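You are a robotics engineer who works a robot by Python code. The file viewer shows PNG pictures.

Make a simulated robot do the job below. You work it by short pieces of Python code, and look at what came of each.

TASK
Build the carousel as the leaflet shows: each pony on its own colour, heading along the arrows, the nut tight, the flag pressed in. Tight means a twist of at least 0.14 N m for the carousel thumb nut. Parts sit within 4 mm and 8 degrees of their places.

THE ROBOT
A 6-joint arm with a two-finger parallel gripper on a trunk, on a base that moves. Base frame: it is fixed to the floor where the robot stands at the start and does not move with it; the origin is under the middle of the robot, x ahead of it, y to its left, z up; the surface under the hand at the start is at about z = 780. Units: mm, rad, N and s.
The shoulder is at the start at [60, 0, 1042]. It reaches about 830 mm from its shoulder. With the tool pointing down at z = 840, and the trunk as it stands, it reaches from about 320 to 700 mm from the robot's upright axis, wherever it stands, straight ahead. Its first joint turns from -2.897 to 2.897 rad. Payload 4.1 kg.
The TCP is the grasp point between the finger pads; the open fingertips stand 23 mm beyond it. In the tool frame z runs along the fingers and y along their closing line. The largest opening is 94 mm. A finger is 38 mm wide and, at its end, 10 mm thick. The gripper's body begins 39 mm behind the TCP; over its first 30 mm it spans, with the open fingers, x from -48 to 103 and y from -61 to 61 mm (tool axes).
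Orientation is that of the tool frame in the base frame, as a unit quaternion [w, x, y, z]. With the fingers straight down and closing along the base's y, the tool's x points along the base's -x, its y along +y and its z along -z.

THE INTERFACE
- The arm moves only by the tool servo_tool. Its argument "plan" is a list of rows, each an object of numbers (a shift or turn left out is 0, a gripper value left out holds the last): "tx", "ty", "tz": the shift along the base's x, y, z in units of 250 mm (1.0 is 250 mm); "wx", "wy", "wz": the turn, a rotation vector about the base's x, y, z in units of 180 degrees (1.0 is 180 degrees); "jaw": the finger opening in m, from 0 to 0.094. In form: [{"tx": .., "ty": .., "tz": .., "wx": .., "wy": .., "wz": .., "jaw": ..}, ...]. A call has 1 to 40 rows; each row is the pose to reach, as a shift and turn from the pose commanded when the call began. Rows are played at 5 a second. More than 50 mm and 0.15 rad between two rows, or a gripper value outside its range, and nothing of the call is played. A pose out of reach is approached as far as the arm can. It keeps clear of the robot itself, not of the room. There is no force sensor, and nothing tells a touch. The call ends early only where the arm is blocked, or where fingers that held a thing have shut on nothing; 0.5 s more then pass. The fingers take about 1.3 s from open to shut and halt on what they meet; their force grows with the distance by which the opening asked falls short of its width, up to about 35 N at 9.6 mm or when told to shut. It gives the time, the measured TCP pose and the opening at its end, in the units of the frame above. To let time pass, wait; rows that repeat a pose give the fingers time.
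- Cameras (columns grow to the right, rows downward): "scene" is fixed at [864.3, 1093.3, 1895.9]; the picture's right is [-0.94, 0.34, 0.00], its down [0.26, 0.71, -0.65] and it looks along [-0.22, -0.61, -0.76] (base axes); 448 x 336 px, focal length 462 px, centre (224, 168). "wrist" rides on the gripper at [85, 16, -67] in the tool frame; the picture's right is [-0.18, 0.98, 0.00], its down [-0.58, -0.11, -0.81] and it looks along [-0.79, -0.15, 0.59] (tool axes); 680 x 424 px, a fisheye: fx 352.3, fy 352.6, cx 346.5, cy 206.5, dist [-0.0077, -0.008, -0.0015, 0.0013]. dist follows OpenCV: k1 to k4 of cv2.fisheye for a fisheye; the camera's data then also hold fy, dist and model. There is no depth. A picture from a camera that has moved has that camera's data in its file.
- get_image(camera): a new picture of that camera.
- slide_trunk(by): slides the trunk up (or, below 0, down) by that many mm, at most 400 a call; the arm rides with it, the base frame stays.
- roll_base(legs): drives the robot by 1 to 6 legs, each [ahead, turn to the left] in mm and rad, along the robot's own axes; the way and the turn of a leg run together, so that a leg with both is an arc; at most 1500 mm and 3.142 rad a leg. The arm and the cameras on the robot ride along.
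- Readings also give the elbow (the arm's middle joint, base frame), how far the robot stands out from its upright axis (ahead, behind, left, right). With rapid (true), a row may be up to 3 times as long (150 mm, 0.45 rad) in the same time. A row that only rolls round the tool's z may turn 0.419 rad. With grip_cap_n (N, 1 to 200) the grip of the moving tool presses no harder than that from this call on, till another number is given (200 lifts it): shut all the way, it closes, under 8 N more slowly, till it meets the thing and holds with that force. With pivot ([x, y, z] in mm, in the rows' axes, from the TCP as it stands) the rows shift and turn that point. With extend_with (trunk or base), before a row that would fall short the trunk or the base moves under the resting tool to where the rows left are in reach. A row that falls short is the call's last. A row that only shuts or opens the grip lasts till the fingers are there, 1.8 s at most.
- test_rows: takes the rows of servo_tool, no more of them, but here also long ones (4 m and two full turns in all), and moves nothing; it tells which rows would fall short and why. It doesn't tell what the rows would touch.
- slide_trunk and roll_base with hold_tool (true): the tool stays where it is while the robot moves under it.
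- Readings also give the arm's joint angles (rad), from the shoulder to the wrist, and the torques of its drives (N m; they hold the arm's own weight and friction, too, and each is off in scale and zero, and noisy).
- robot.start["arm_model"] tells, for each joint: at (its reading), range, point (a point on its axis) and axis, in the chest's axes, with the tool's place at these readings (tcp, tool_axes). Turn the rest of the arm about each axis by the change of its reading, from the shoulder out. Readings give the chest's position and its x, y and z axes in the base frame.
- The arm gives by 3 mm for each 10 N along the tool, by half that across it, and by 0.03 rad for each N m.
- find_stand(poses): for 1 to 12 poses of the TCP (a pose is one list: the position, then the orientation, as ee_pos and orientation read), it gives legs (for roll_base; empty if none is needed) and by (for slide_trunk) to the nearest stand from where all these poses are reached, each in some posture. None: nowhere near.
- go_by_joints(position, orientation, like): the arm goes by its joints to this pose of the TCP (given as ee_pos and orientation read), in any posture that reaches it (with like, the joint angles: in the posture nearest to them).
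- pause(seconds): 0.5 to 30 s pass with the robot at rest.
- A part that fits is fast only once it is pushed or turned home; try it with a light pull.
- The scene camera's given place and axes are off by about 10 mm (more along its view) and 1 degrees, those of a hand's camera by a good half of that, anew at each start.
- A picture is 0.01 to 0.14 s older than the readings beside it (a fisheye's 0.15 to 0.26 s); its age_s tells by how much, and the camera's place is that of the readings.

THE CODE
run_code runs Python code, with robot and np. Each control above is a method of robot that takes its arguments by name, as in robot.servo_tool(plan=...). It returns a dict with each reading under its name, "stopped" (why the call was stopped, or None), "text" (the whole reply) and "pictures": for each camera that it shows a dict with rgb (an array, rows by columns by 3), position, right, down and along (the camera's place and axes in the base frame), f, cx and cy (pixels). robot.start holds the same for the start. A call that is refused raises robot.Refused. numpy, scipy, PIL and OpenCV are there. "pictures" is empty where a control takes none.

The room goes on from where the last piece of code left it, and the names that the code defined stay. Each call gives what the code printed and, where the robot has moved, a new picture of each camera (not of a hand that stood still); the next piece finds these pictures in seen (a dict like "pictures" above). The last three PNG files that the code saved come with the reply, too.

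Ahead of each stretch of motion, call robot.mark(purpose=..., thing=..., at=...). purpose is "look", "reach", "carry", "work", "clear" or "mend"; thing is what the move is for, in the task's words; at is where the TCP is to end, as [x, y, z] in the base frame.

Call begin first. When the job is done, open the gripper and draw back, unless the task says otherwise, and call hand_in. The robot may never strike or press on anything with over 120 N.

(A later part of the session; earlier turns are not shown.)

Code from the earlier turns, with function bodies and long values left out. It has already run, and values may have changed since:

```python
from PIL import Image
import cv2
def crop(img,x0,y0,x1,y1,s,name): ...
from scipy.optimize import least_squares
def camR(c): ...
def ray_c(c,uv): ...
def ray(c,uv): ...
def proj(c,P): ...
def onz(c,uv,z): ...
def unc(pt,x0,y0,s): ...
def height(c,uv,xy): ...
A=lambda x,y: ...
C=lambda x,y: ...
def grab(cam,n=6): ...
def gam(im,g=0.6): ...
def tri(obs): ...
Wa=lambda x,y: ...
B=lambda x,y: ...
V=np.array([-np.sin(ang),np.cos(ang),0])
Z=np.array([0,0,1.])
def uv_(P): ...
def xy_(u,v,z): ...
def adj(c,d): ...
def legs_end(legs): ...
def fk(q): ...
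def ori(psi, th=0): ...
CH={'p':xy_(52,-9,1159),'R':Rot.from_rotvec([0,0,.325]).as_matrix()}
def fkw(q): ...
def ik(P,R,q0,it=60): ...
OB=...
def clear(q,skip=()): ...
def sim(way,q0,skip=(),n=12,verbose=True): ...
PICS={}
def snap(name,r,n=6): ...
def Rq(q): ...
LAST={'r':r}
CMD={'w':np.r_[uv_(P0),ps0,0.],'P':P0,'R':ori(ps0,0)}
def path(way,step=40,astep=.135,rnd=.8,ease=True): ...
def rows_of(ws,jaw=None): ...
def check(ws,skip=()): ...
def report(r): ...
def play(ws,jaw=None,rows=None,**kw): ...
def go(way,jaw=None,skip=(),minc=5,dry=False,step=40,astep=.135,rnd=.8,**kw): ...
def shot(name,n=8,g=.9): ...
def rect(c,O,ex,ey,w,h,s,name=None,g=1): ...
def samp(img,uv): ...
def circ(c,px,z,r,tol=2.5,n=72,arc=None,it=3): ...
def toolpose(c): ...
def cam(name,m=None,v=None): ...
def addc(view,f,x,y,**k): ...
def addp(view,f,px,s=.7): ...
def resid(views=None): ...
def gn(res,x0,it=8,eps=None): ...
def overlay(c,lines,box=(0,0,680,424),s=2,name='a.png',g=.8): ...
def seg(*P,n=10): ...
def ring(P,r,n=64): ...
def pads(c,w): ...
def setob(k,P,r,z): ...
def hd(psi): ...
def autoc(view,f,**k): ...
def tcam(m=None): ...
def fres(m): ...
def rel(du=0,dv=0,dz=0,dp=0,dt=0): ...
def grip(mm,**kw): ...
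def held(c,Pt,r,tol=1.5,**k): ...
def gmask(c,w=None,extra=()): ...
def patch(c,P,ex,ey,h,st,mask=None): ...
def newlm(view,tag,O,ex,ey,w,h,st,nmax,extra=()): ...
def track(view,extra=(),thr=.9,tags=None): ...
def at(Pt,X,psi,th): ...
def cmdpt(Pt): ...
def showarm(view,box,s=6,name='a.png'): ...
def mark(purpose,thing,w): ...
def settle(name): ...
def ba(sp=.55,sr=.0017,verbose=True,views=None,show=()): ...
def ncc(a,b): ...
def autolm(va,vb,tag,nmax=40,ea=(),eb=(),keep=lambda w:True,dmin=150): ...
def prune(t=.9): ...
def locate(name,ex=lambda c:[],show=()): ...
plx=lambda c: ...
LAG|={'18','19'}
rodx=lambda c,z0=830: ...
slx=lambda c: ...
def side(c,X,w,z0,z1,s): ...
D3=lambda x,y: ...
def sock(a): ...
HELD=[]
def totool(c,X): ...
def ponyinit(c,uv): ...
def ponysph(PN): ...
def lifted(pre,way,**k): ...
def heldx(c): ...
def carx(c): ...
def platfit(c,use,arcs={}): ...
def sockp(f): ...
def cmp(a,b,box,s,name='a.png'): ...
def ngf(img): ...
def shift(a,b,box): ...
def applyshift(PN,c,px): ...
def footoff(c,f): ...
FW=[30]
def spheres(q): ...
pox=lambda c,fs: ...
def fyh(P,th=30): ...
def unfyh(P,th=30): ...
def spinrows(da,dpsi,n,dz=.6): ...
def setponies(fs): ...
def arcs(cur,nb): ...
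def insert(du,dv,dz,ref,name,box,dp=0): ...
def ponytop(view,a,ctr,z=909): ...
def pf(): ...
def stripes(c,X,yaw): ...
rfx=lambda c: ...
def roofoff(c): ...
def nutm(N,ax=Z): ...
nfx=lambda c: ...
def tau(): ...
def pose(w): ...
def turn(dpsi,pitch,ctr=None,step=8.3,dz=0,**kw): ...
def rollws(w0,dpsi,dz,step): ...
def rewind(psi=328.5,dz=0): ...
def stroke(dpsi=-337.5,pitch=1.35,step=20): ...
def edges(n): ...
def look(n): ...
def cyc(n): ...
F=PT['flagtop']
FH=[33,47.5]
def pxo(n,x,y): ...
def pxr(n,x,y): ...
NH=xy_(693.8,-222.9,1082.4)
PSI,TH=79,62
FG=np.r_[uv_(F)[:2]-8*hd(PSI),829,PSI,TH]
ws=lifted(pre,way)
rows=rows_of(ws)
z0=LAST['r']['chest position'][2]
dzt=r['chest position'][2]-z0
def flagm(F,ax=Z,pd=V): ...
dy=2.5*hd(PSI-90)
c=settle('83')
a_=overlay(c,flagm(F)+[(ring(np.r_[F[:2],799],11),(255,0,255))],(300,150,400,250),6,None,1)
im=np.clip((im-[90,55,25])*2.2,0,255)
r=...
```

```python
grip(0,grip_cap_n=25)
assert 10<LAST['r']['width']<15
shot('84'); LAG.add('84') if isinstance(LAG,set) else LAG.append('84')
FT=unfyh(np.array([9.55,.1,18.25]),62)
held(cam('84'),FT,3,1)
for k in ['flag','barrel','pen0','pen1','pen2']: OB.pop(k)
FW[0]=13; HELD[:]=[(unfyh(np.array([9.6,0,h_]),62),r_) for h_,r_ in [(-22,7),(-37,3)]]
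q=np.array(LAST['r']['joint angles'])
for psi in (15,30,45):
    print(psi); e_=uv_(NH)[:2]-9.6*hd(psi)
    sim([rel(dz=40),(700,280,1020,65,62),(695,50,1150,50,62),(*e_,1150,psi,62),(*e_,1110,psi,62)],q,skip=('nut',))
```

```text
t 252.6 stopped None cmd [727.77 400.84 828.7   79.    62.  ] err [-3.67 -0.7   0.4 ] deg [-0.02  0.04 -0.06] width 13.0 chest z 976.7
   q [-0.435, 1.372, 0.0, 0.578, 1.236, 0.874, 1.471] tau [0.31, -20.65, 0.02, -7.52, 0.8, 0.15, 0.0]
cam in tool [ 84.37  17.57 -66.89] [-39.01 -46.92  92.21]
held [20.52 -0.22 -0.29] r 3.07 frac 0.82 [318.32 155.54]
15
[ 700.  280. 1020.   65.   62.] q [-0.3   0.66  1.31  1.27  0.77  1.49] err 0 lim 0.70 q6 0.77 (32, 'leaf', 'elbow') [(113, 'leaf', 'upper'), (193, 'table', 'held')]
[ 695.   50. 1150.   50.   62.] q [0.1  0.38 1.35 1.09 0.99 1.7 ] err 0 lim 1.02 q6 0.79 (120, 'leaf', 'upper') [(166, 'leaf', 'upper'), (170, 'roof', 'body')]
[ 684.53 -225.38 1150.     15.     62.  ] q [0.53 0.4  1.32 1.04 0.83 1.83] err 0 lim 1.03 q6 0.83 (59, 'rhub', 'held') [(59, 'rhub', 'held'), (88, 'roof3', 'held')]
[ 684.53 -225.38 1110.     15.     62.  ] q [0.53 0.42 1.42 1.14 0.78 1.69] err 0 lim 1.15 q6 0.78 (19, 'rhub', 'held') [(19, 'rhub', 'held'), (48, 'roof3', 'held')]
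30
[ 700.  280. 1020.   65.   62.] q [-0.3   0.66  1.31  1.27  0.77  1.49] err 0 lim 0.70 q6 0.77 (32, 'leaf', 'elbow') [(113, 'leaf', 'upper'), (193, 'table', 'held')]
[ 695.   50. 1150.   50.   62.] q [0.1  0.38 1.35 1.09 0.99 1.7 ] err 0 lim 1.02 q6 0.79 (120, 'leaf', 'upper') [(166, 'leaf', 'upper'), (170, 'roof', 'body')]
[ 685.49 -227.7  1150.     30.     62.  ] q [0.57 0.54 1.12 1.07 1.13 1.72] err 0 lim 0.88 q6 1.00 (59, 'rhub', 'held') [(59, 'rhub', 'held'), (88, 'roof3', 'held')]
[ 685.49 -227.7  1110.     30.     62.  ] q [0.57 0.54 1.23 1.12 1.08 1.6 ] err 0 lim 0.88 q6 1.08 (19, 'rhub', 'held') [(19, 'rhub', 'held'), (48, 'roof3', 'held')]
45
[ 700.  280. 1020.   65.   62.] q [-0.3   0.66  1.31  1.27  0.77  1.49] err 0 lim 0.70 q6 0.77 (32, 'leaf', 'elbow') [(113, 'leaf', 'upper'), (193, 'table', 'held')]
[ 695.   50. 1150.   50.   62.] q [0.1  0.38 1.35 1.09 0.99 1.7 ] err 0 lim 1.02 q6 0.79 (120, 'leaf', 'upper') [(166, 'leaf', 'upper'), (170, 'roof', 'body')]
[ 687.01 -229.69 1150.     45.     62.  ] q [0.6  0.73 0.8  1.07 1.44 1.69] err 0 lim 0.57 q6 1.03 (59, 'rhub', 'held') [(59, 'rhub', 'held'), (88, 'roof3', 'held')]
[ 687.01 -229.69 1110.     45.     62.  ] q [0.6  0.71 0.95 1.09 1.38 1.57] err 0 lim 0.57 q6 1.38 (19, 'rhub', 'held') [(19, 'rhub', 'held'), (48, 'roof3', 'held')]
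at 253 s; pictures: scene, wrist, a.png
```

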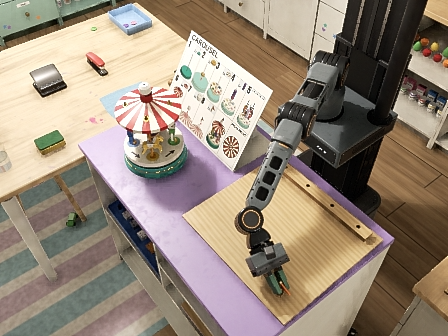

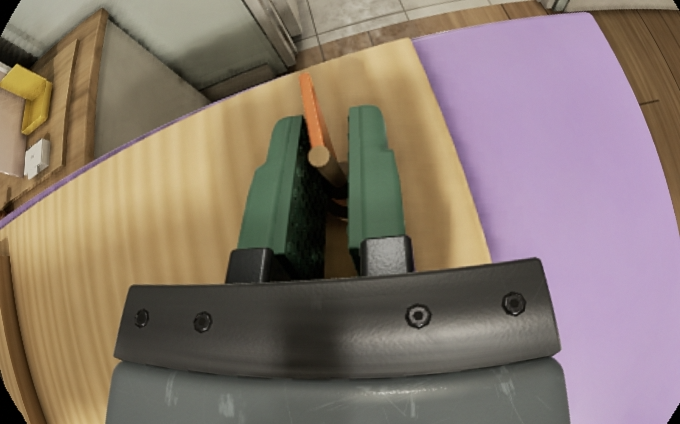

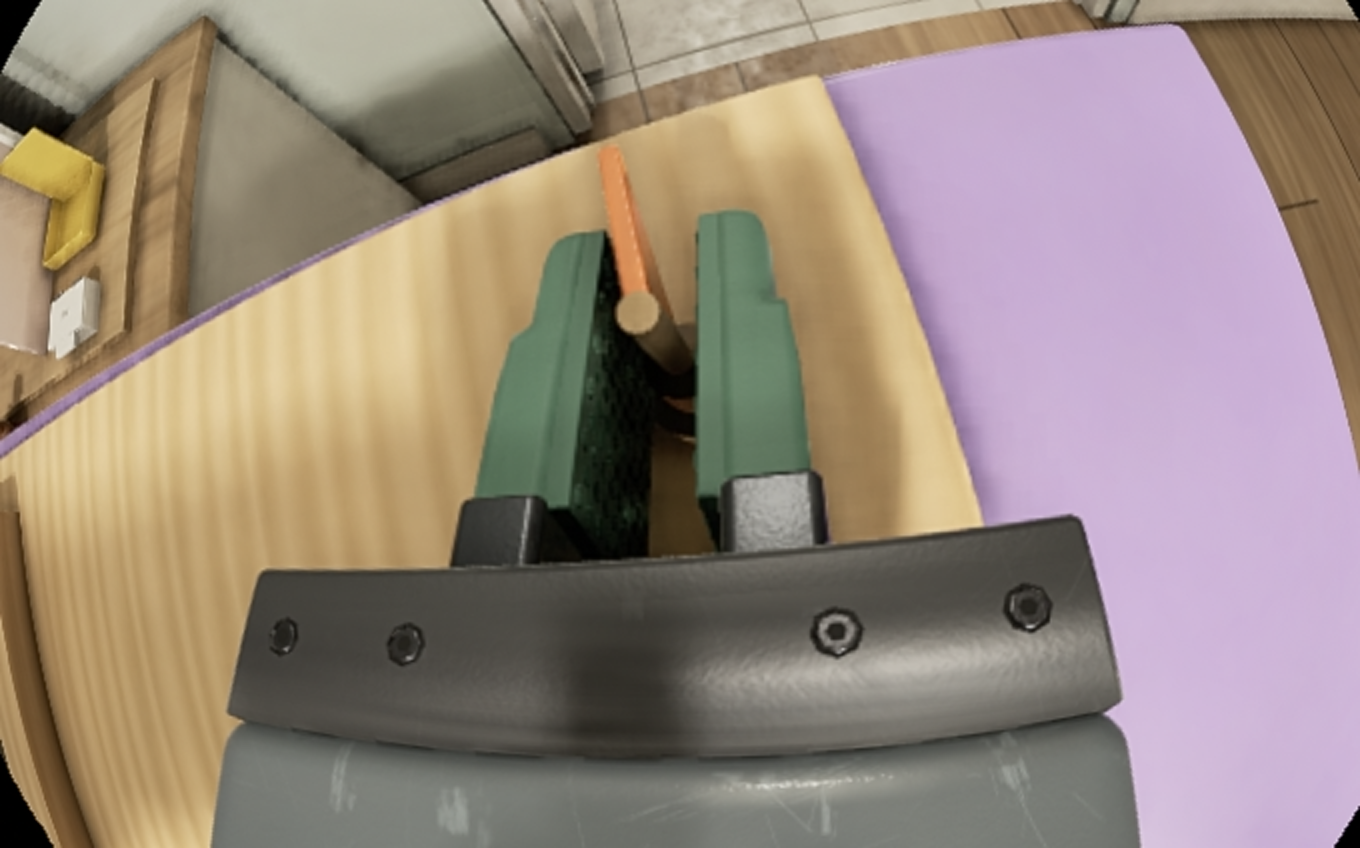

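```python
NH=xy_(693.4,-223.0,1082.4); PS2=40
T=np.r_[uv_(NH)[:2]-9.4*hd(PS2)+[1.2,.3],1128.5,PS2,62]
pre=[rel(dz=d) for d in (3,8,15,28,48)]
ws=lifted(pre,[(722,385,930,77,62),(700,270,1040,66,62),(692,40,1150,52,62),T+[0,30,22,1,0],T+[0,0,12,0,0],T],rnd=.6)
em,lim,cl=check(ws,skip=('holder',)); print(robot.test_rows(plan=rows_of(ws))['text']); print(ws[-5:])
assert em<1 and lim>.05 and cl>=4
mark('carry','flag',T-[0,0,18,0,0])
play(ws)
c=locate('85',nfx); held(c,FT,3,1)
```

```text
26 rows; q [0.59 0.65 0.99 1.08 1.3  1.63] ikerr 0.0 lim 0.52 dq 0.15 [(5, 'table', 'held'), (6, 'nut', 'held'), (34, 'leaf', 'elbow'), (37, 'rhub', 'held')]
every row is in reach
[[ 688.93 -119.08 1150.33   44.67   62.  ]
 [ 688.2  -157.77 1150.27   42.89   62.  ]
 [ 687.6  -196.28 1147.19   41.21   62.  ]
 [ 687.42 -220.16 1137.88   40.3    62.  ]
 [ 687.4  -228.74 1128.5    40.     62.  ]]
t 258.2 stopped None cmd [ 687.4  -228.74 1128.5    40.     62.  ] err [-2.98 -1.74 -1.1 ] deg [0.03 0.05 0.31] width 12.9 chest z 976.7
   q [0.593, 0.649, 0.0, 1.007, 1.086, 1.304, 1.616] tau [-0.28, -16.62, 0.2, -7.38, 0.95, -0.08, 0.04]
t 258.7 stopped None cmd [ 687.4  -228.74 1128.5    40.     62.  ] err [-3.  -1.2 -0.9] deg [-0.09  0.19  0.24] width 12.9 chest z 976.7
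   q [0.593, 0.649, 0.0, 1.009, 1.084, 1.304, 1.616] tau [0.0, -16.54, 0.03, -7.41, 1.0, -0.01, -0.02]
cam in tool [ 83.07  16.69 -67.72] [-38.81 -46.66  92.34]
85 tracked 9 ['M7', 'F0', 'F1', 'F3', 'F4', 'F7', 'G2', 'G4', 'A9']
chi2 334.1 dof 1845 mount [ 2.07  4.63 -1.85] [ 0.33 -0.07 -0.34] sd [0.21 0.16 0.3 ] [0.03 0.02 0.03]
81 [ 0.15 -0.44  0.93] [-0.03  0.1   0.06] n 11 maxres 0.17
82 [-0.05 -0.1  -0.04] [-0.08 -0.02  0.05] n 2 maxres 0.18
85 [0.09 0.15 0.26] [-0.02 -0.06 -0.12] n 9 maxres 0.19
pruned []
chi2 334.1 dof 1845 mount [ 2.07  4.63 -1.85] [ 0.33 -0.07 -0.34] sd [0.21 0.16 0.3 ] [0.03 0.02 0.03]
81 [ 0.15 -0.44  0.93] [-0.03  0.1   0.06] n 11 maxres 0.17
82 [-0.05 -0.1  -0.04] [-0.08 -0.02  0.05] n 2 maxres 0.18
85 [0.09 0.15 0.26] [-0.02 -0.06 -0.12] n 9 maxres 0.19
actual-cmd [-3.09 -1.91 -1.12] [-0.15  0.07  0.13]
held [20.56 -0.15 -0.2 ] r 3.13 frac 1.00 [318.59 155.28]
at 259 s; pictures: scene, wrist, a.png
```

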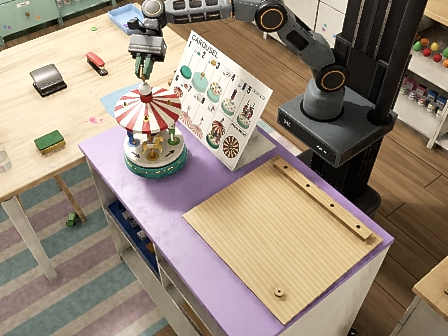

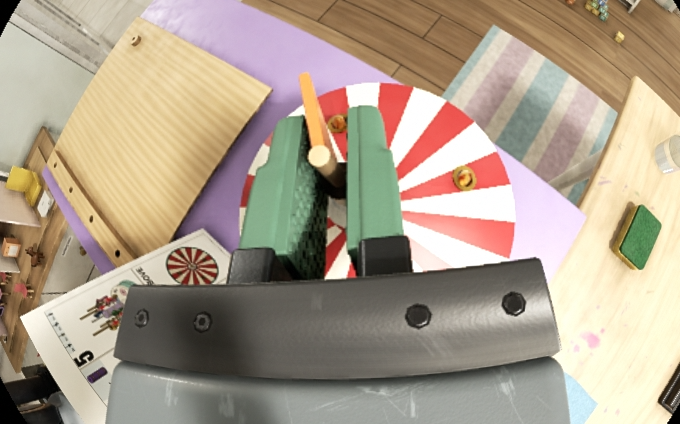

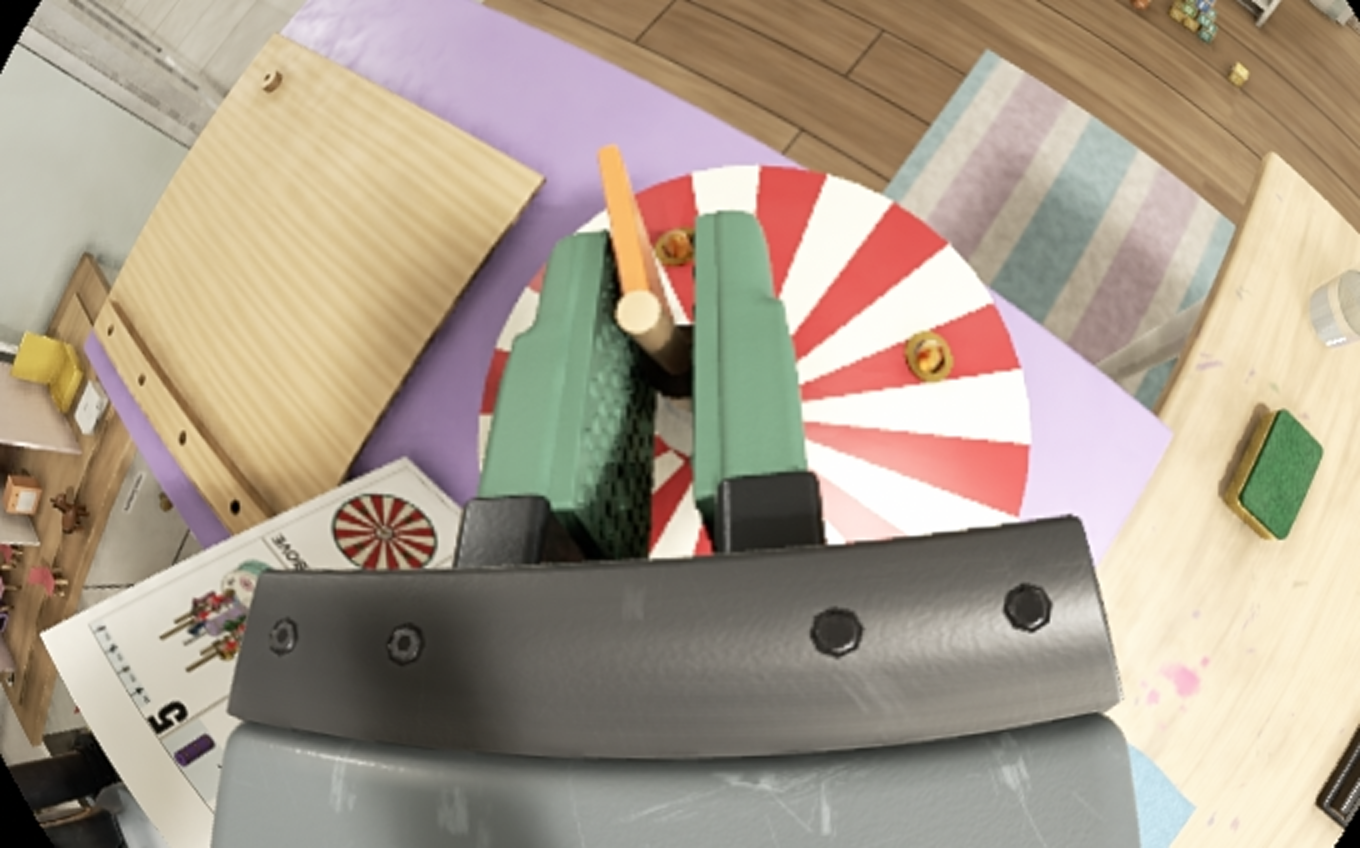

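```python
c=cam('85')
for n,arc in [('64',(180,400)),('63',(180,400)),('85',(-75,50))]:
    cc=cam(n); d=circ(cc,proj(cc,np.r_[NH[:2],991])[0],991,103,2.5,arc=arc); print(n,uv_(d['ctr']),d['r'],d['frac'])
    E=onz(cc,d['edge'],991)
    if n=='64': r0=d['r']
    o=least_squares(lambda x:np.linalg.norm(E[:,:2]-x,axis=1)-r0,NH[:2]); print('   fixed r',uv_(np.r_[o.x,0]))
GR={}
for k,a in [('y',54),('b',-36),('p',234),('g',144)]:
    for n in ['64','68','69','79','80','81','85']:
        cc=cam(n); P=xy_(*(uv_(NH)[:2]+66*hd(a)),1009); p=proj(cc,P)[0]
        if 25<p[0]<660 and 22<p[1]<250 and (gmask(cc)[int(p[1]),int(p[0])] or n=='85'):
            d=circ(cc,p,1009,8,1.5); w=uv_(d['ctr'])-uv_(NH); print(k,n,uv_(d['ctr']),'r %.2f frac %.2f'%(d['r'],d['frac']),'R %.2f a %.2f'%(np.hypot(*w[:2]),np.degrees(np.arctan2(w[1],w[0])))); GR[k,n]=d['px']
PEG=unfyh(np.array([9.5,0,-38.]),62)
print('peg-hole',uv_(c['P']+c['R']@PEG)-uv_(NH),fyh(totool(c,NH),62))
Fp=c['P']+c['R']@np.array([20.56,-.15,-.2]); up=c['R']@unfyh(np.array([0,0,1.]),62)
a_=overlay(c,nutm(NH)+flagm(Fp,up,c['R']@unfyh(np.array([.98,-.2,0]),62)),(300,135,380,245),8,None,.7)
b_=overlay(c,[],(300,135,380,245),8,None,.6)
Image.fromarray(np.hstack([a_,b_])).save('a.png')
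crop(PICS['s_85']['img'],120,50,170,110,14,'b.png')
```

```text
64 [ 693.65 -222.84  991.  ] 103.04902993108897 0.4861111111111111
   fixed r [ 693.64 -222.8     0.  ]
63 [ 693.57 -222.57  991.  ] 103.1751976108226 0.5277777777777778
   fixed r [ 693.63 -222.72    0.  ]
85 [ 693.93 -223.83  991.  ] 102.34655892836322 0.875
   fixed r [ 693.12 -223.59    0.  ]
y 68 [ 731.07 -168.59 1009.  ] r 7.20 frac 0.49 R 66.18 a 55.30
y 69 [ 732.21 -169.89 1009.  ] r 7.54 frac 0.33 R 65.78 a 53.84
y 79 [ 731.41 -169.87 1009.  ] r 7.47 frac 0.40 R 65.33 a 54.42
y 85 [ 731.27 -170.13 1009.  ] r 7.20 frac 0.78 R 65.03 a 54.39
b 64 [ 746.81 -262.2  1009.  ] r 8.00 frac 0.44 R 66.25 a -36.28
b 80 [ 746.62 -263.23 1009.  ] r 7.55 frac 0.49 R 66.71 a -37.09
b 81 [ 746.11 -262.83 1009.  ] r 7.48 frac 0.60 R 66.07 a -37.07
b 85 [ 746.83 -262.4  1009.  ] r 7.98 frac 0.58 R 66.39 a -36.41
p 64 [ 655.16 -276.44 1009.  ] r 8.61 frac 0.56 R 65.71 a -125.58
p 68 [ 654.27 -275.83 1009.  ] r 7.35 frac 0.57 R 65.74 a -126.53
p 69 [ 654.13 -276.08 1009.  ] r 7.47 frac 0.54 R 66.03 a -126.50
p 79 [ 653.58 -275.51 1009.  ] r 7.21 frac 0.56 R 65.90 a -127.18
p 80 [ 653.99 -275.44 1009.  ] r 7.66 frac 0.58 R 65.60 a -126.92
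p 81 [ 653.03 -278.37 1009.  ] r 7.27 frac 0.57 R 68.53 a -126.10
g 68 [ 639.44 -186.47 1009.  ] r 8.03 frac 0.26 R 65.16 a 145.90
g 69 [ 640.57 -183.16 1009.  ] r 6.96 frac 0.49 R 66.17 a 142.98
g 79 [ 640.53 -184.99 1009.  ] r 8.47 frac 0.38 R 65.11 a 144.28
g 80 [ 640.22 -185.36 1009.  ] r 7.45 frac 0.50 R 65.15 a 144.70
g 81 [ 640.29 -185.16 1009.  ] r 7.45 frac 0.57 R 65.21 a 144.53
g 85 [ 639.31 -186.15 1009.  ] r 6.11 frac 0.36 R 65.45 a 145.73
peg-hole [-1.87 -1.63  6.95] [ 12.    -0.05 -44.94]
at 259 s; pictures: a.png, b.png
```

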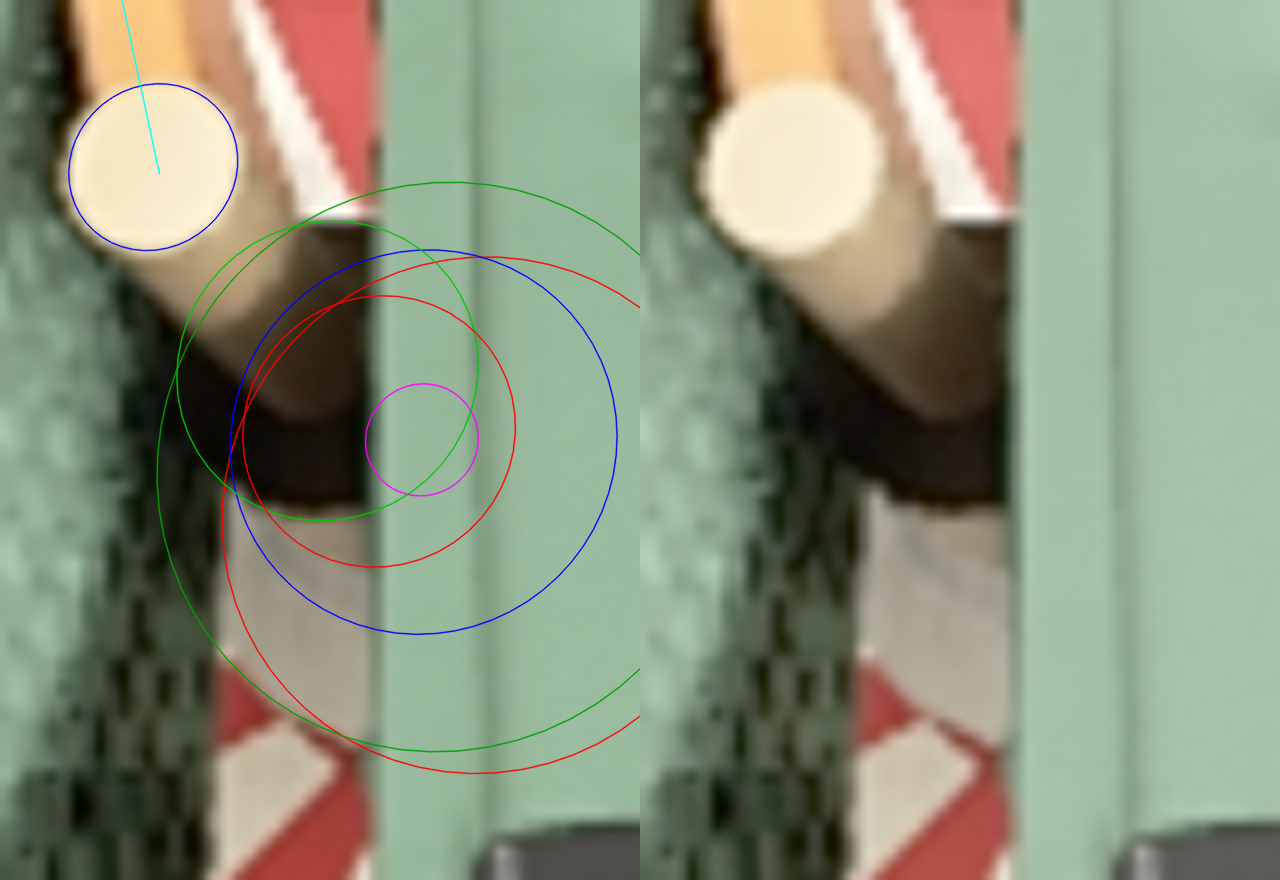

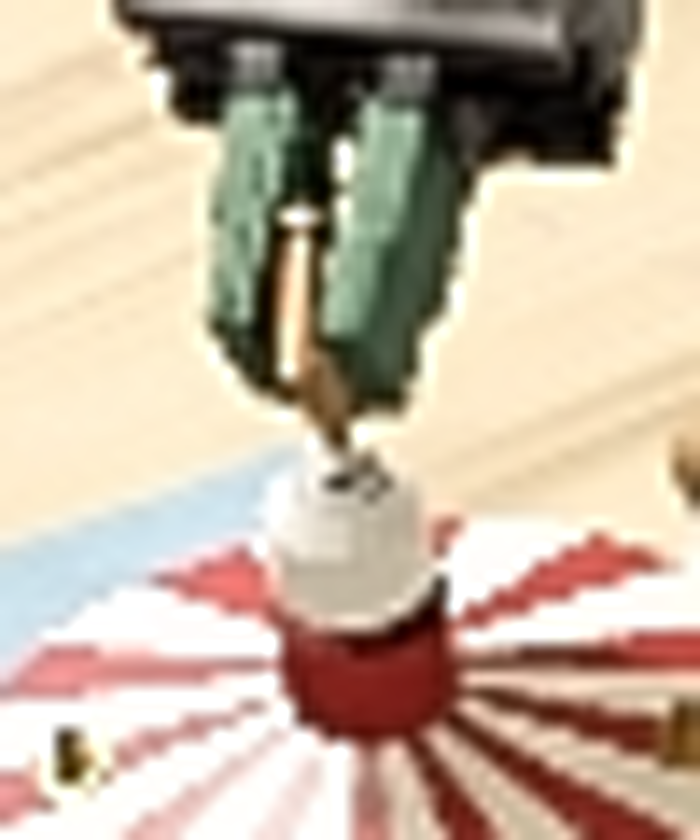

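```python
NH=xy_(693.25,-223.2,1082.4)
df=1.6*hd(PS2)
play([rel(df[0]*.6,df[1]*.6,-2),rel(df[0],df[1],-4.5)])
c=locate('86',nfx)
def pegoff(c):
    d=circ(c,proj(c,np.r_[NH[:2],991])[0],991,103,2.5,arc=(-75,50)); E=onz(c,d['edge'],991)
    o=least_squares(lambda x:np.linalg.norm(E[:,:2]-x,axis=1)-r0,NH[:2]); print('rim ctr',uv_(np.r_[o.x,0]))
    print('peg-hole',uv_(c['P']+c['R']@PEG)-uv_(NH),fyh(totool(c,NH),62)); held(c,FT,3,1)
pegoff(c)
crop(PICS['s_86']['img'],120,50,170,110,14,'b.png')
```

```text
t 259.4 stopped None cmd [ 688.62 -227.71 1124.     40.     62.  ] err [-1.08  0.05  0.4 ] deg [-0.04  0.26  0.1 ] width 12.9 chest z 976.7
   q [0.59, 0.649, 0.0, 1.019, 1.087, 1.295, 1.609] tau [0.21, -16.48, 0.13, -7.4, 1.1, -0.07, -0.02]
t 259.9 stopped None cmd [ 688.62 -227.71 1124.     40.     62.  ] err [-1.25 -0.11  0.6 ] deg [-0.09  0.19  0.24] width 12.9 chest z 976.7
   q [0.59, 0.649, 0.0, 1.019, 1.087, 1.295, 1.609] tau [0.06, -16.24, 0.29, -7.76, 1.02, 0.02, 0.02]
cam in tool [ 81.67  15.47 -68.43] [-38.84 -46.7   92.36]
86 tracked 9 ['M7', 'F0', 'F1', 'F3', 'F4', 'F7', 'G2', 'G4', 'A9']
chi2 337.4 dof 1863 mount [ 2.09  4.6  -1.85] [ 0.33 -0.06 -0.34] sd [0.21 0.16 0.29] [0.03 0.02 0.03]
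82 [-0.06 -0.1  -0.04] [-0.08 -0.01  0.05] n 2 maxres 0.17
85 [0.11 0.17 0.23] [-0.02 -0.05 -0.11] n 9 maxres 0.16
86 [-0.09  0.    0.23] [-0.03 -0.03 -0.07] n 9 maxres 0.17
pruned []
chi2 337.4 dof 1863 mount [ 2.09  4.6  -1.85] [ 0.33 -0.06 -0.34] sd [0.21 0.16 0.29] [0.03 0.02 0.03]
82 [-0.06 -0.1  -0.04] [-0.08 -0.01  0.05] n 2 maxres 0.17
85 [0.11 0.17 0.23] [-0.02 -0.05 -0.11] n 9 maxres 0.16
86 [-0.09  0.    0.23] [-0.03 -0.03 -0.07] n 9 maxres 0.17
actual-cmd [-2.42 -0.92 -0.11] [-0.15  0.13  0.16]
rim ctr [ 693.64 -223.53    0.  ]
peg-hole [0.13 0.59 3.46] [  9.03   0.36 -41.46]
held [20.57 -0.17 -0.19] r 3.12 frac 1.00 [318.59 155.29]
at 260 s; pictures: scene, wrist, a.png, b.png
```

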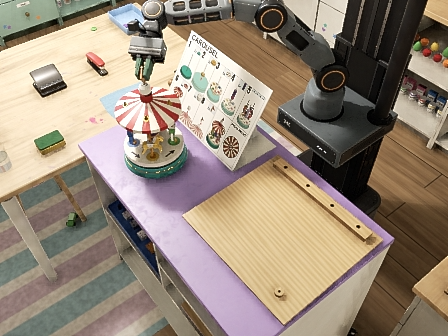

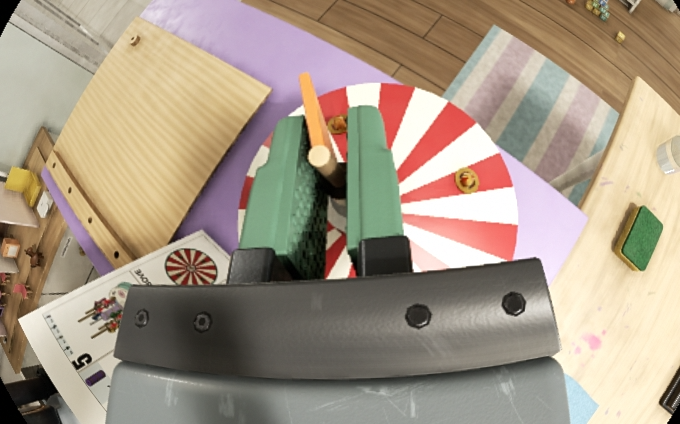

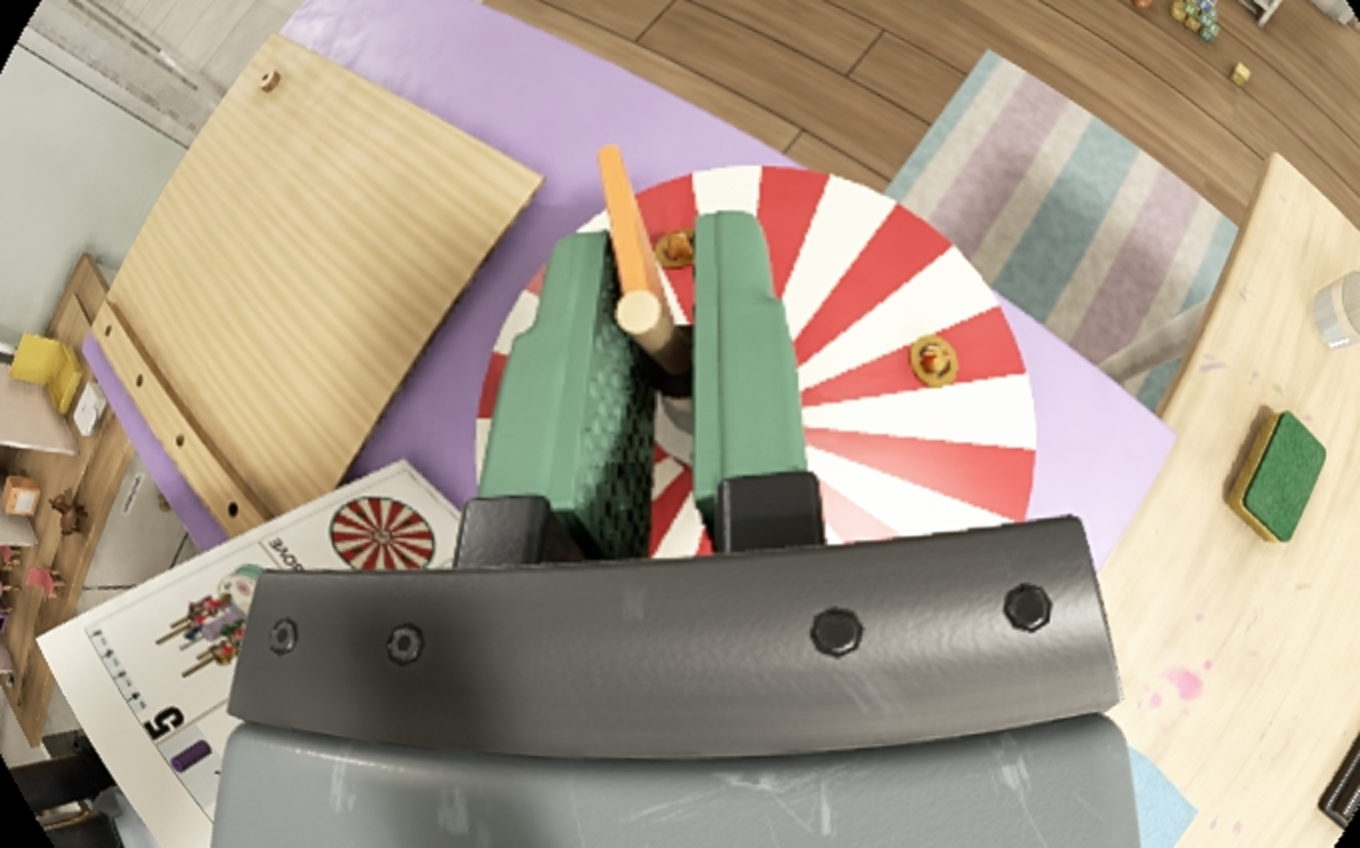

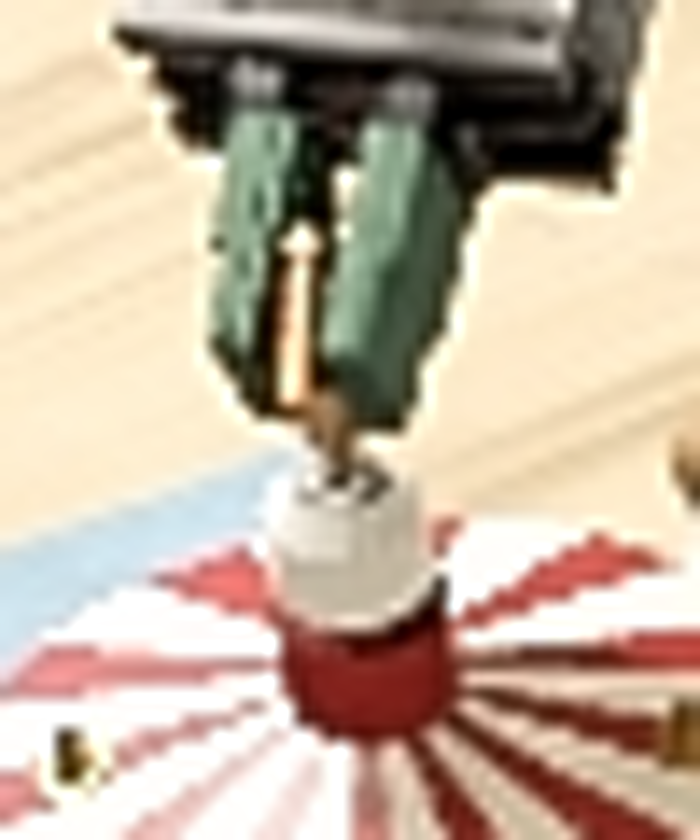

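```python
play([rel(0,-.4,-1.5),rel(0,-.4,-3.5),rel(0,-.4,-5),rel(0,-.4,-6.3)])
c=locate('87',nfx); pegoff(c)
crop(PICS['s_87']['img'],120,50,170,110,14,'b.png')
```

```text
t 261.0 stopped None cmd [ 688.62 -228.11 1117.7    40.     62.  ] err [-3.12 -0.21  1.5 ] deg [-0.14  0.24  0.05] width 12.9 chest z 976.7
   q [0.59, 0.649, 0.0, 1.035, 1.091, 1.288, 1.593] tau [0.0, -16.2, 0.39, -7.52, 0.94, 0.1, 0.05]
t 261.5 stopped None cmd [ 688.62 -228.11 1117.7    40.     62.  ] err [-3.12 -0.21  1.5 ] deg [-0.14  0.24  0.05] width 12.9 chest z 976.7
   q [0.59, 0.649, 0.0, 1.035, 1.091, 1.288, 1.593] tau [0.12, -16.63, 0.5, -7.75, 1.05, 0.11, 0.03]
cam in tool [ 82.9   17.43 -66.09] [-38.75 -46.75  92.2 ]
87 tracked 9 ['M7', 'F0', 'F1', 'F3', 'F4', 'F7', 'G2', 'G4', 'A9']
chi2 339.6 dof 1881 mount [ 2.08  4.58 -1.87] [ 0.33 -0.06 -0.34] sd [0.2  0.16 0.28] [0.02 0.02 0.03]
85 [0.12 0.19 0.21] [-0.02 -0.04 -0.11] n 9 maxres 0.15
86 [-0.08  0.02  0.21] [-0.03 -0.02 -0.07] n 9 maxres 0.17
87 [-0.07 -0.08  0.12] [ 0.02 -0.07 -0.  ] n 9 maxres 0.16
pruned []
chi2 339.6 dof 1881 mount [ 2.08  4.58 -1.87] [ 0.33 -0.06 -0.34] sd [0.2  0.16 0.28] [0.02 0.02 0.03]
85 [0.12 0.19 0.21] [-0.02 -0.04 -0.11] n 9 maxres 0.15
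86 [-0.08  0.02  0.21] [-0.03 -0.02 -0.07] n 9 maxres 0.17
87 [-0.07 -0.08  0.12] [ 0.02 -0.07 -0.  ] n 9 maxres 0.16
actual-cmd [-2.64 -1.    0.68] [-0.17  0.11  0.14]
rim ctr [ 693.48 -223.46    0.  ]
peg-hole [-0.07  0.1  -2.05] [  9.48   0.12 -35.95]
held [20.56 -0.19 -0.2 ] r 3.12 frac 1.00 [318.59 155.29]
at 261 s; pictures: scene, wrist, a.png, b.png
```

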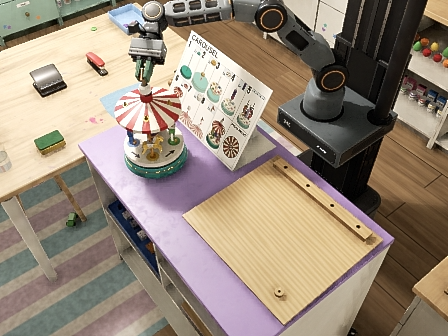

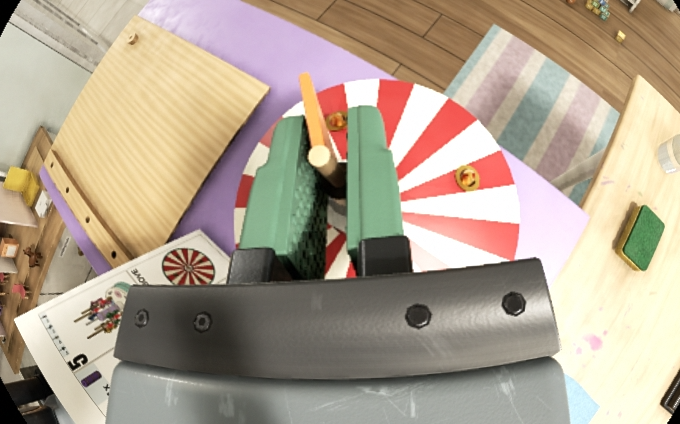

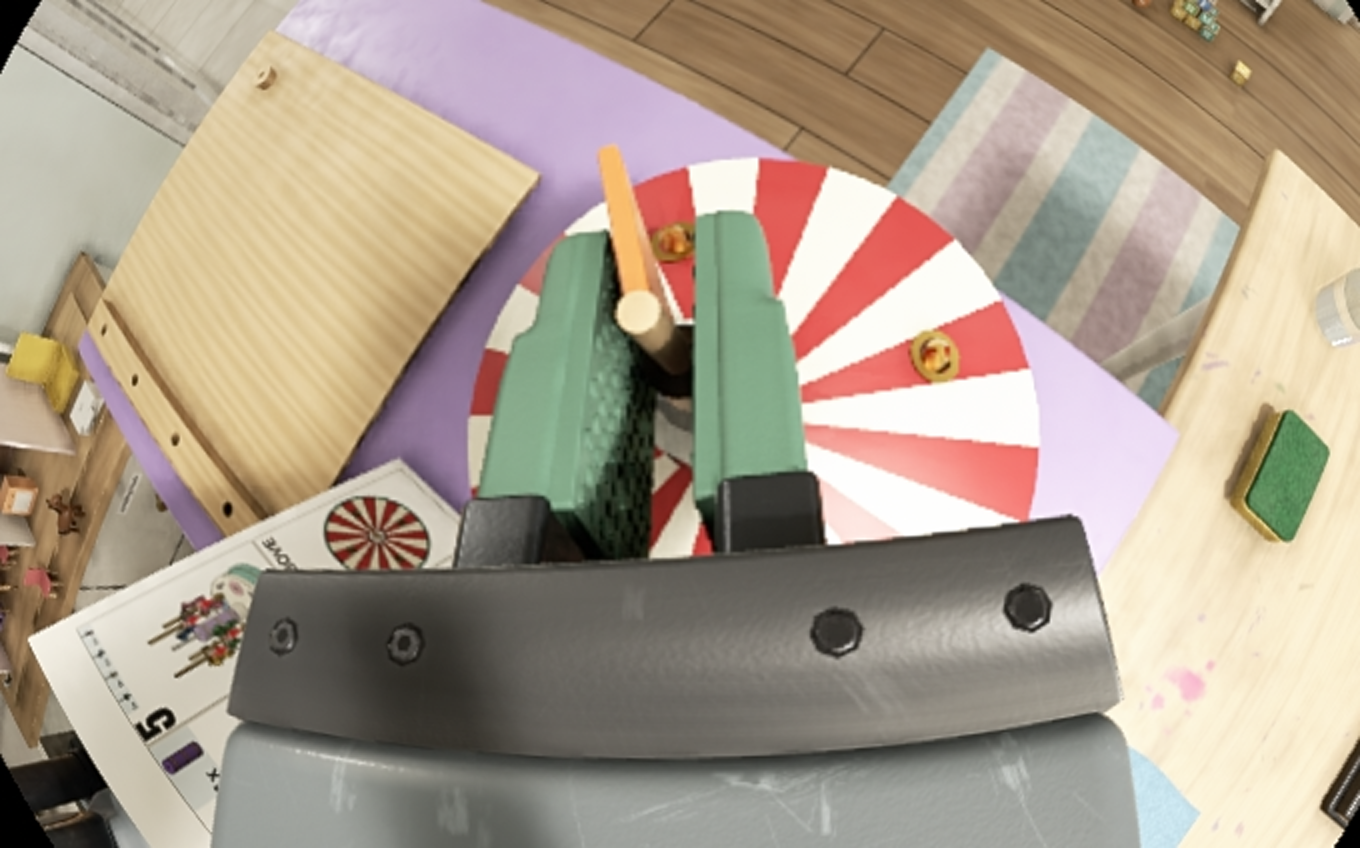

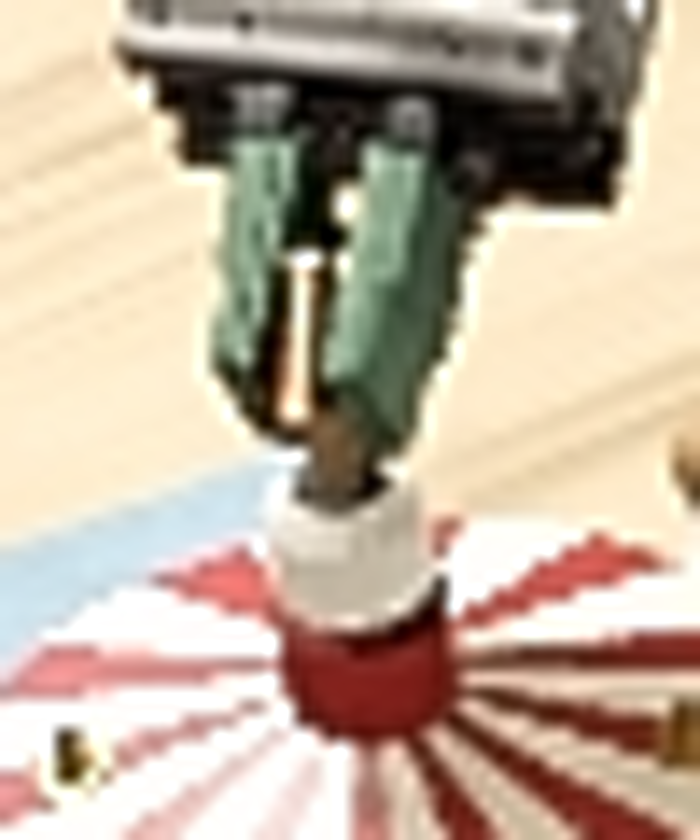

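```python
mark('work','flag',rel(dz=-7))
play([rel(dz=-2),rel(dz=-4)],grip_cap_n=200)
for k in range(2):
    if tau()[1]<-9: play([rel(dz=-1.5),rel(dz=-3)])
c=locate('88',nfx); pegoff(c); print('force',(tau()[1]+16.4)/.62, 'tcp z',c['P'][2])
crop(PICS['s_88']['img'],120,50,170,110,14,'b.png')
```

```text
t 262.3 stopped None cmd [ 688.62 -228.11 1113.7    40.     62.  ] err [-3.64 -0.77 -0.2 ] deg [-0.09  0.19  0.24] width 12.5 chest z 976.7
   q [0.59, 0.651, 0.0, 1.047, 1.094, 1.281, 1.581] tau [-0.22, -16.31, 0.01, -7.58, 1.01, 0.04, -0.03]
t 262.9 stopped None cmd [ 688.62 -228.11 1110.7    40.     62.  ] err [-3.17  0.55  2.3 ] deg [-0.06 -0.01  0.18] width 12.5 chest z 976.7
   q [0.59, 0.651, 0.0, 1.052, 1.096, 1.279, 1.576] tau [0.16, -15.64, 0.17, -6.71, 0.79, 0.03, -0.03]
t 263.4 stopped None cmd [ 688.62 -228.11 1107.7    40.     62.  ] err [-2.5   0.63  2.2 ] deg [-0.12 -0.18  0.15] width 12.5 chest z 976.8
   q [0.592, 0.651, 0.0, 1.056, 1.103, 1.278, 1.567] tau [1.27, -12.61, 0.19, -4.98, -0.45, 0.43, 0.03]
t 263.9 stopped None cmd [ 688.62 -228.11 1107.7    40.     62.  ] err [-2.54  0.54  2.2 ] deg [-0.12 -0.18  0.15] width 12.5 chest z 976.7
   q [0.592, 0.651, 0.0, 1.054, 1.101, 1.278, 1.569] tau [0.95, -12.8, 0.19, -4.74, -0.42, 0.36, 0.01]
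cam in tool [ 84.02  18.34 -68.74] [-38.66 -46.8   92.37]
88 tracked 9 ['M7', 'F0', 'F1', 'F3', 'F4', 'F7', 'G2', 'G4', 'A9']
chi2 343.3 dof 1899 mount [ 2.09  4.55 -1.87] [ 0.33 -0.05 -0.34] sd [0.2  0.16 0.28] [0.02 0.02 0.03]
86 [-0.05  0.03  0.17] [-0.03 -0.02 -0.06] n 9 maxres 0.15
87 [-0.05 -0.08  0.08] [ 0.02 -0.07  0.01] n 9 maxres 0.15
88 [-0.22  0.06  0.4 ] [-0.   -0.03 -0.07] n 9 maxres 0.25
pruned []
chi2 343.3 dof 1899 mount [ 2.09  4.55 -1.87] [ 0.33 -0.05 -0.34] sd [0.2  0.16 0.28] [0.02 0.02 0.03]
86 [-0.05  0.03  0.17] [-0.03 -0.02 -0.06] n 9 maxres 0.15
87 [-0.05 -0.08  0.08] [ 0.02 -0.07  0.01] n 9 maxres 0.15
88 [-0.22  0.06  0.4 ] [-0.   -0.03 -0.07] n 9 maxres 0.25
actual-cmd [-2.63 -0.98  2.78] [-0.09 -0.23  0.12]
rim ctr [ 692.86 -223.16    0.  ]
peg-hole [ 0.16  0.17 -9.9 ] [  9.28   0.06 -28.1 ]
held [20.57 -0.21 -0.2 ] r 3.12 frac 1.00 [318.57 155.29]
force 5.806451612903222 tcp z 1110.4849326661845
at 264 s; pictures: scene, wrist, a.png, b.png
```

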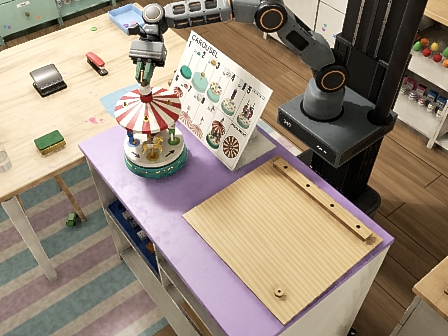

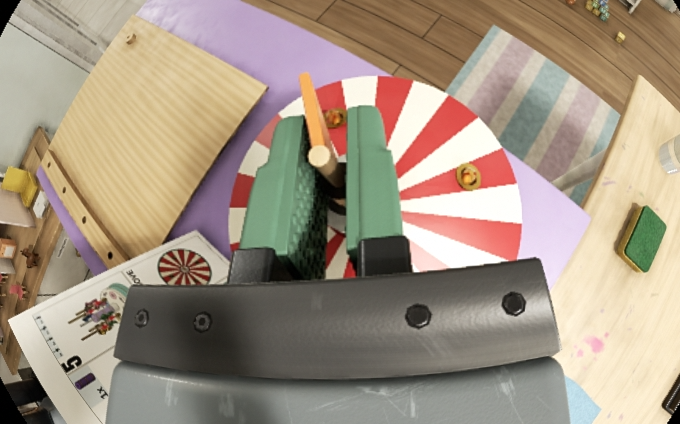

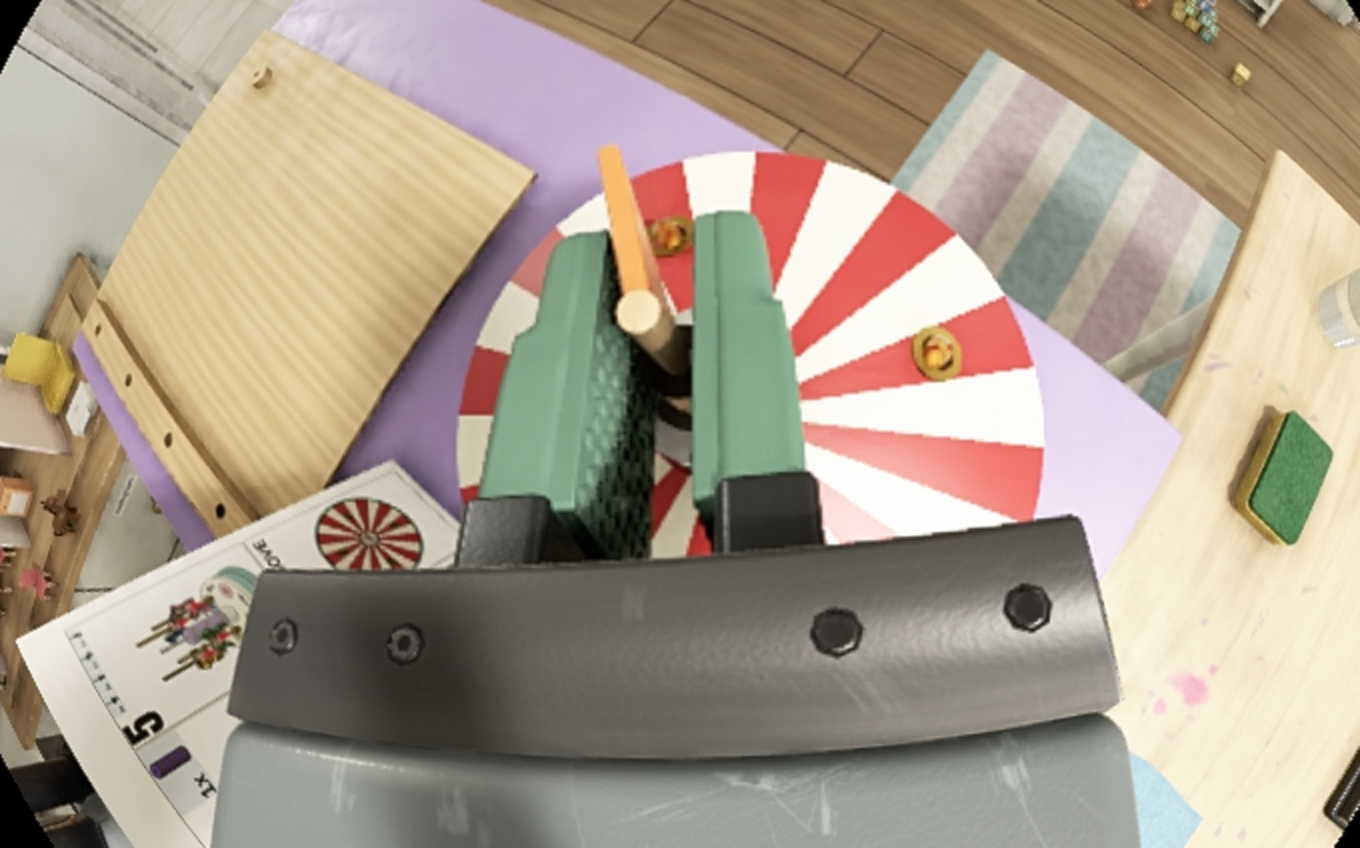

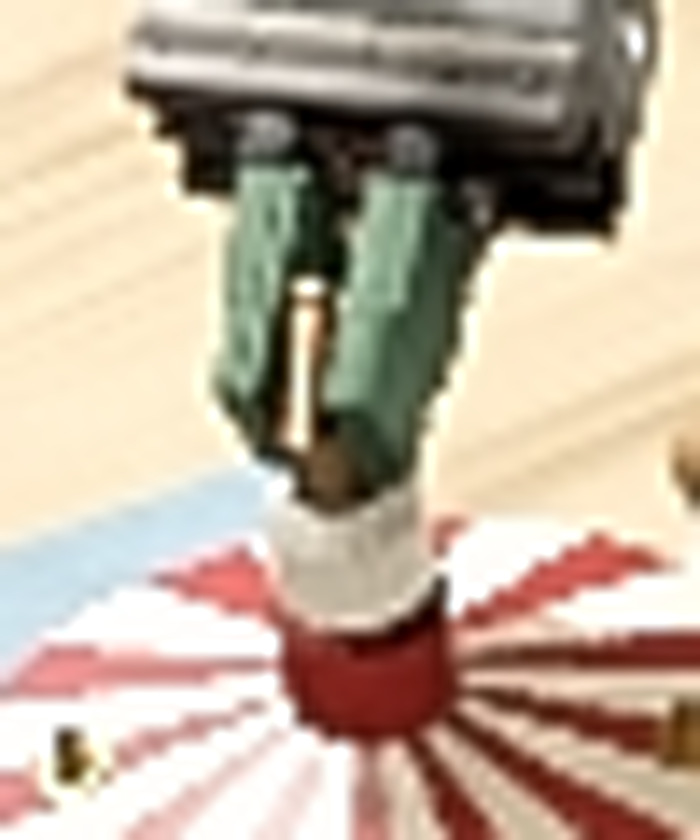

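```python
play([rel(dz=-1.5),rel(dz=-3.2),rel(dz=-5)])
c=locate('89',nfx); pegoff(c); print('force',(tau()[1]+16.4)/.62, 'tcp z',c['P'][2])
crop(PICS['s_89']['img'],120,50,170,110,14,'b.png')
```

```text
t 264.6 stopped None cmd [ 688.62 -228.11 1102.7    40.     62.  ] err [-2.73  0.61  7.1 ] deg [-0.15 -0.6   0.1 ] width 12.5 chest z 976.6
   q [0.592, 0.651, 0.0, 1.059, 1.108, 1.272, 1.559] tau [0.33, -7.92, 0.24, -0.49, -1.98, 0.68, -0.02]
t 265.1 stopped None cmd [ 688.62 -228.11 1102.7    40.     62.  ] err [-2.73  0.61  7.1 ] deg [-0.15 -0.6   0.1 ] width 12.5 chest z 976.4
   q [0.592, 0.651, 0.0, 1.061, 1.108, 1.272, 1.559] tau [0.66, -7.87, 0.13, -1.04, -1.93, 0.65, -0.02]
cam in tool [ 84.79  17.14 -67.55] [-38.81 -46.85  92.35]
89 tracked 10 ['M7', 'F0', 'F1', 'F3', 'F4', 'F6', 'F7', 'G2', 'G4', 'A9']
chi2 347.7 dof 1919 mount [ 2.11  4.51 -1.92] [ 0.33 -0.05 -0.34] sd [0.2  0.15 0.27] [0.02 0.02 0.03]
87 [-0.01 -0.05  0.05] [ 0.02 -0.05  0.01] n 9 maxres 0.15
88 [-0.19  0.09  0.37] [-0.   -0.02 -0.07] n 9 maxres 0.24
89 [-0.35 -0.24  0.3 ] [-0.01 -0.08 -0.03] n 10 maxres 0.23
pruned []
chi2 347.7 dof 1919 mount [ 2.11  4.51 -1.92] [ 0.33 -0.05 -0.34] sd [0.2  0.15 0.27] [0.02 0.02 0.03]
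87 [-0.01 -0.05  0.05] [ 0.02 -0.05  0.01] n 9 maxres 0.15
88 [-0.19  0.09  0.37] [-0.   -0.02 -0.07] n 9 maxres 0.24
89 [-0.35 -0.24  0.3 ] [-0.01 -0.08 -0.03] n 10 maxres 0.23
actual-cmd [-2.82 -0.35  7.64] [-0.19 -0.66  0.11]
rim ctr [ 692.81 -222.71    0.  ]
peg-hole [  0.25   0.73 -10.  ] [  8.9   0.5 -28. ]
held [20.62 -0.1  -0.1 ] r 3.14 frac 0.92 [319.08 154.74]
force 13.758064516129028 tcp z 1110.3374311654404
at 265 s; pictures: scene, wrist, a.png, b.png
```

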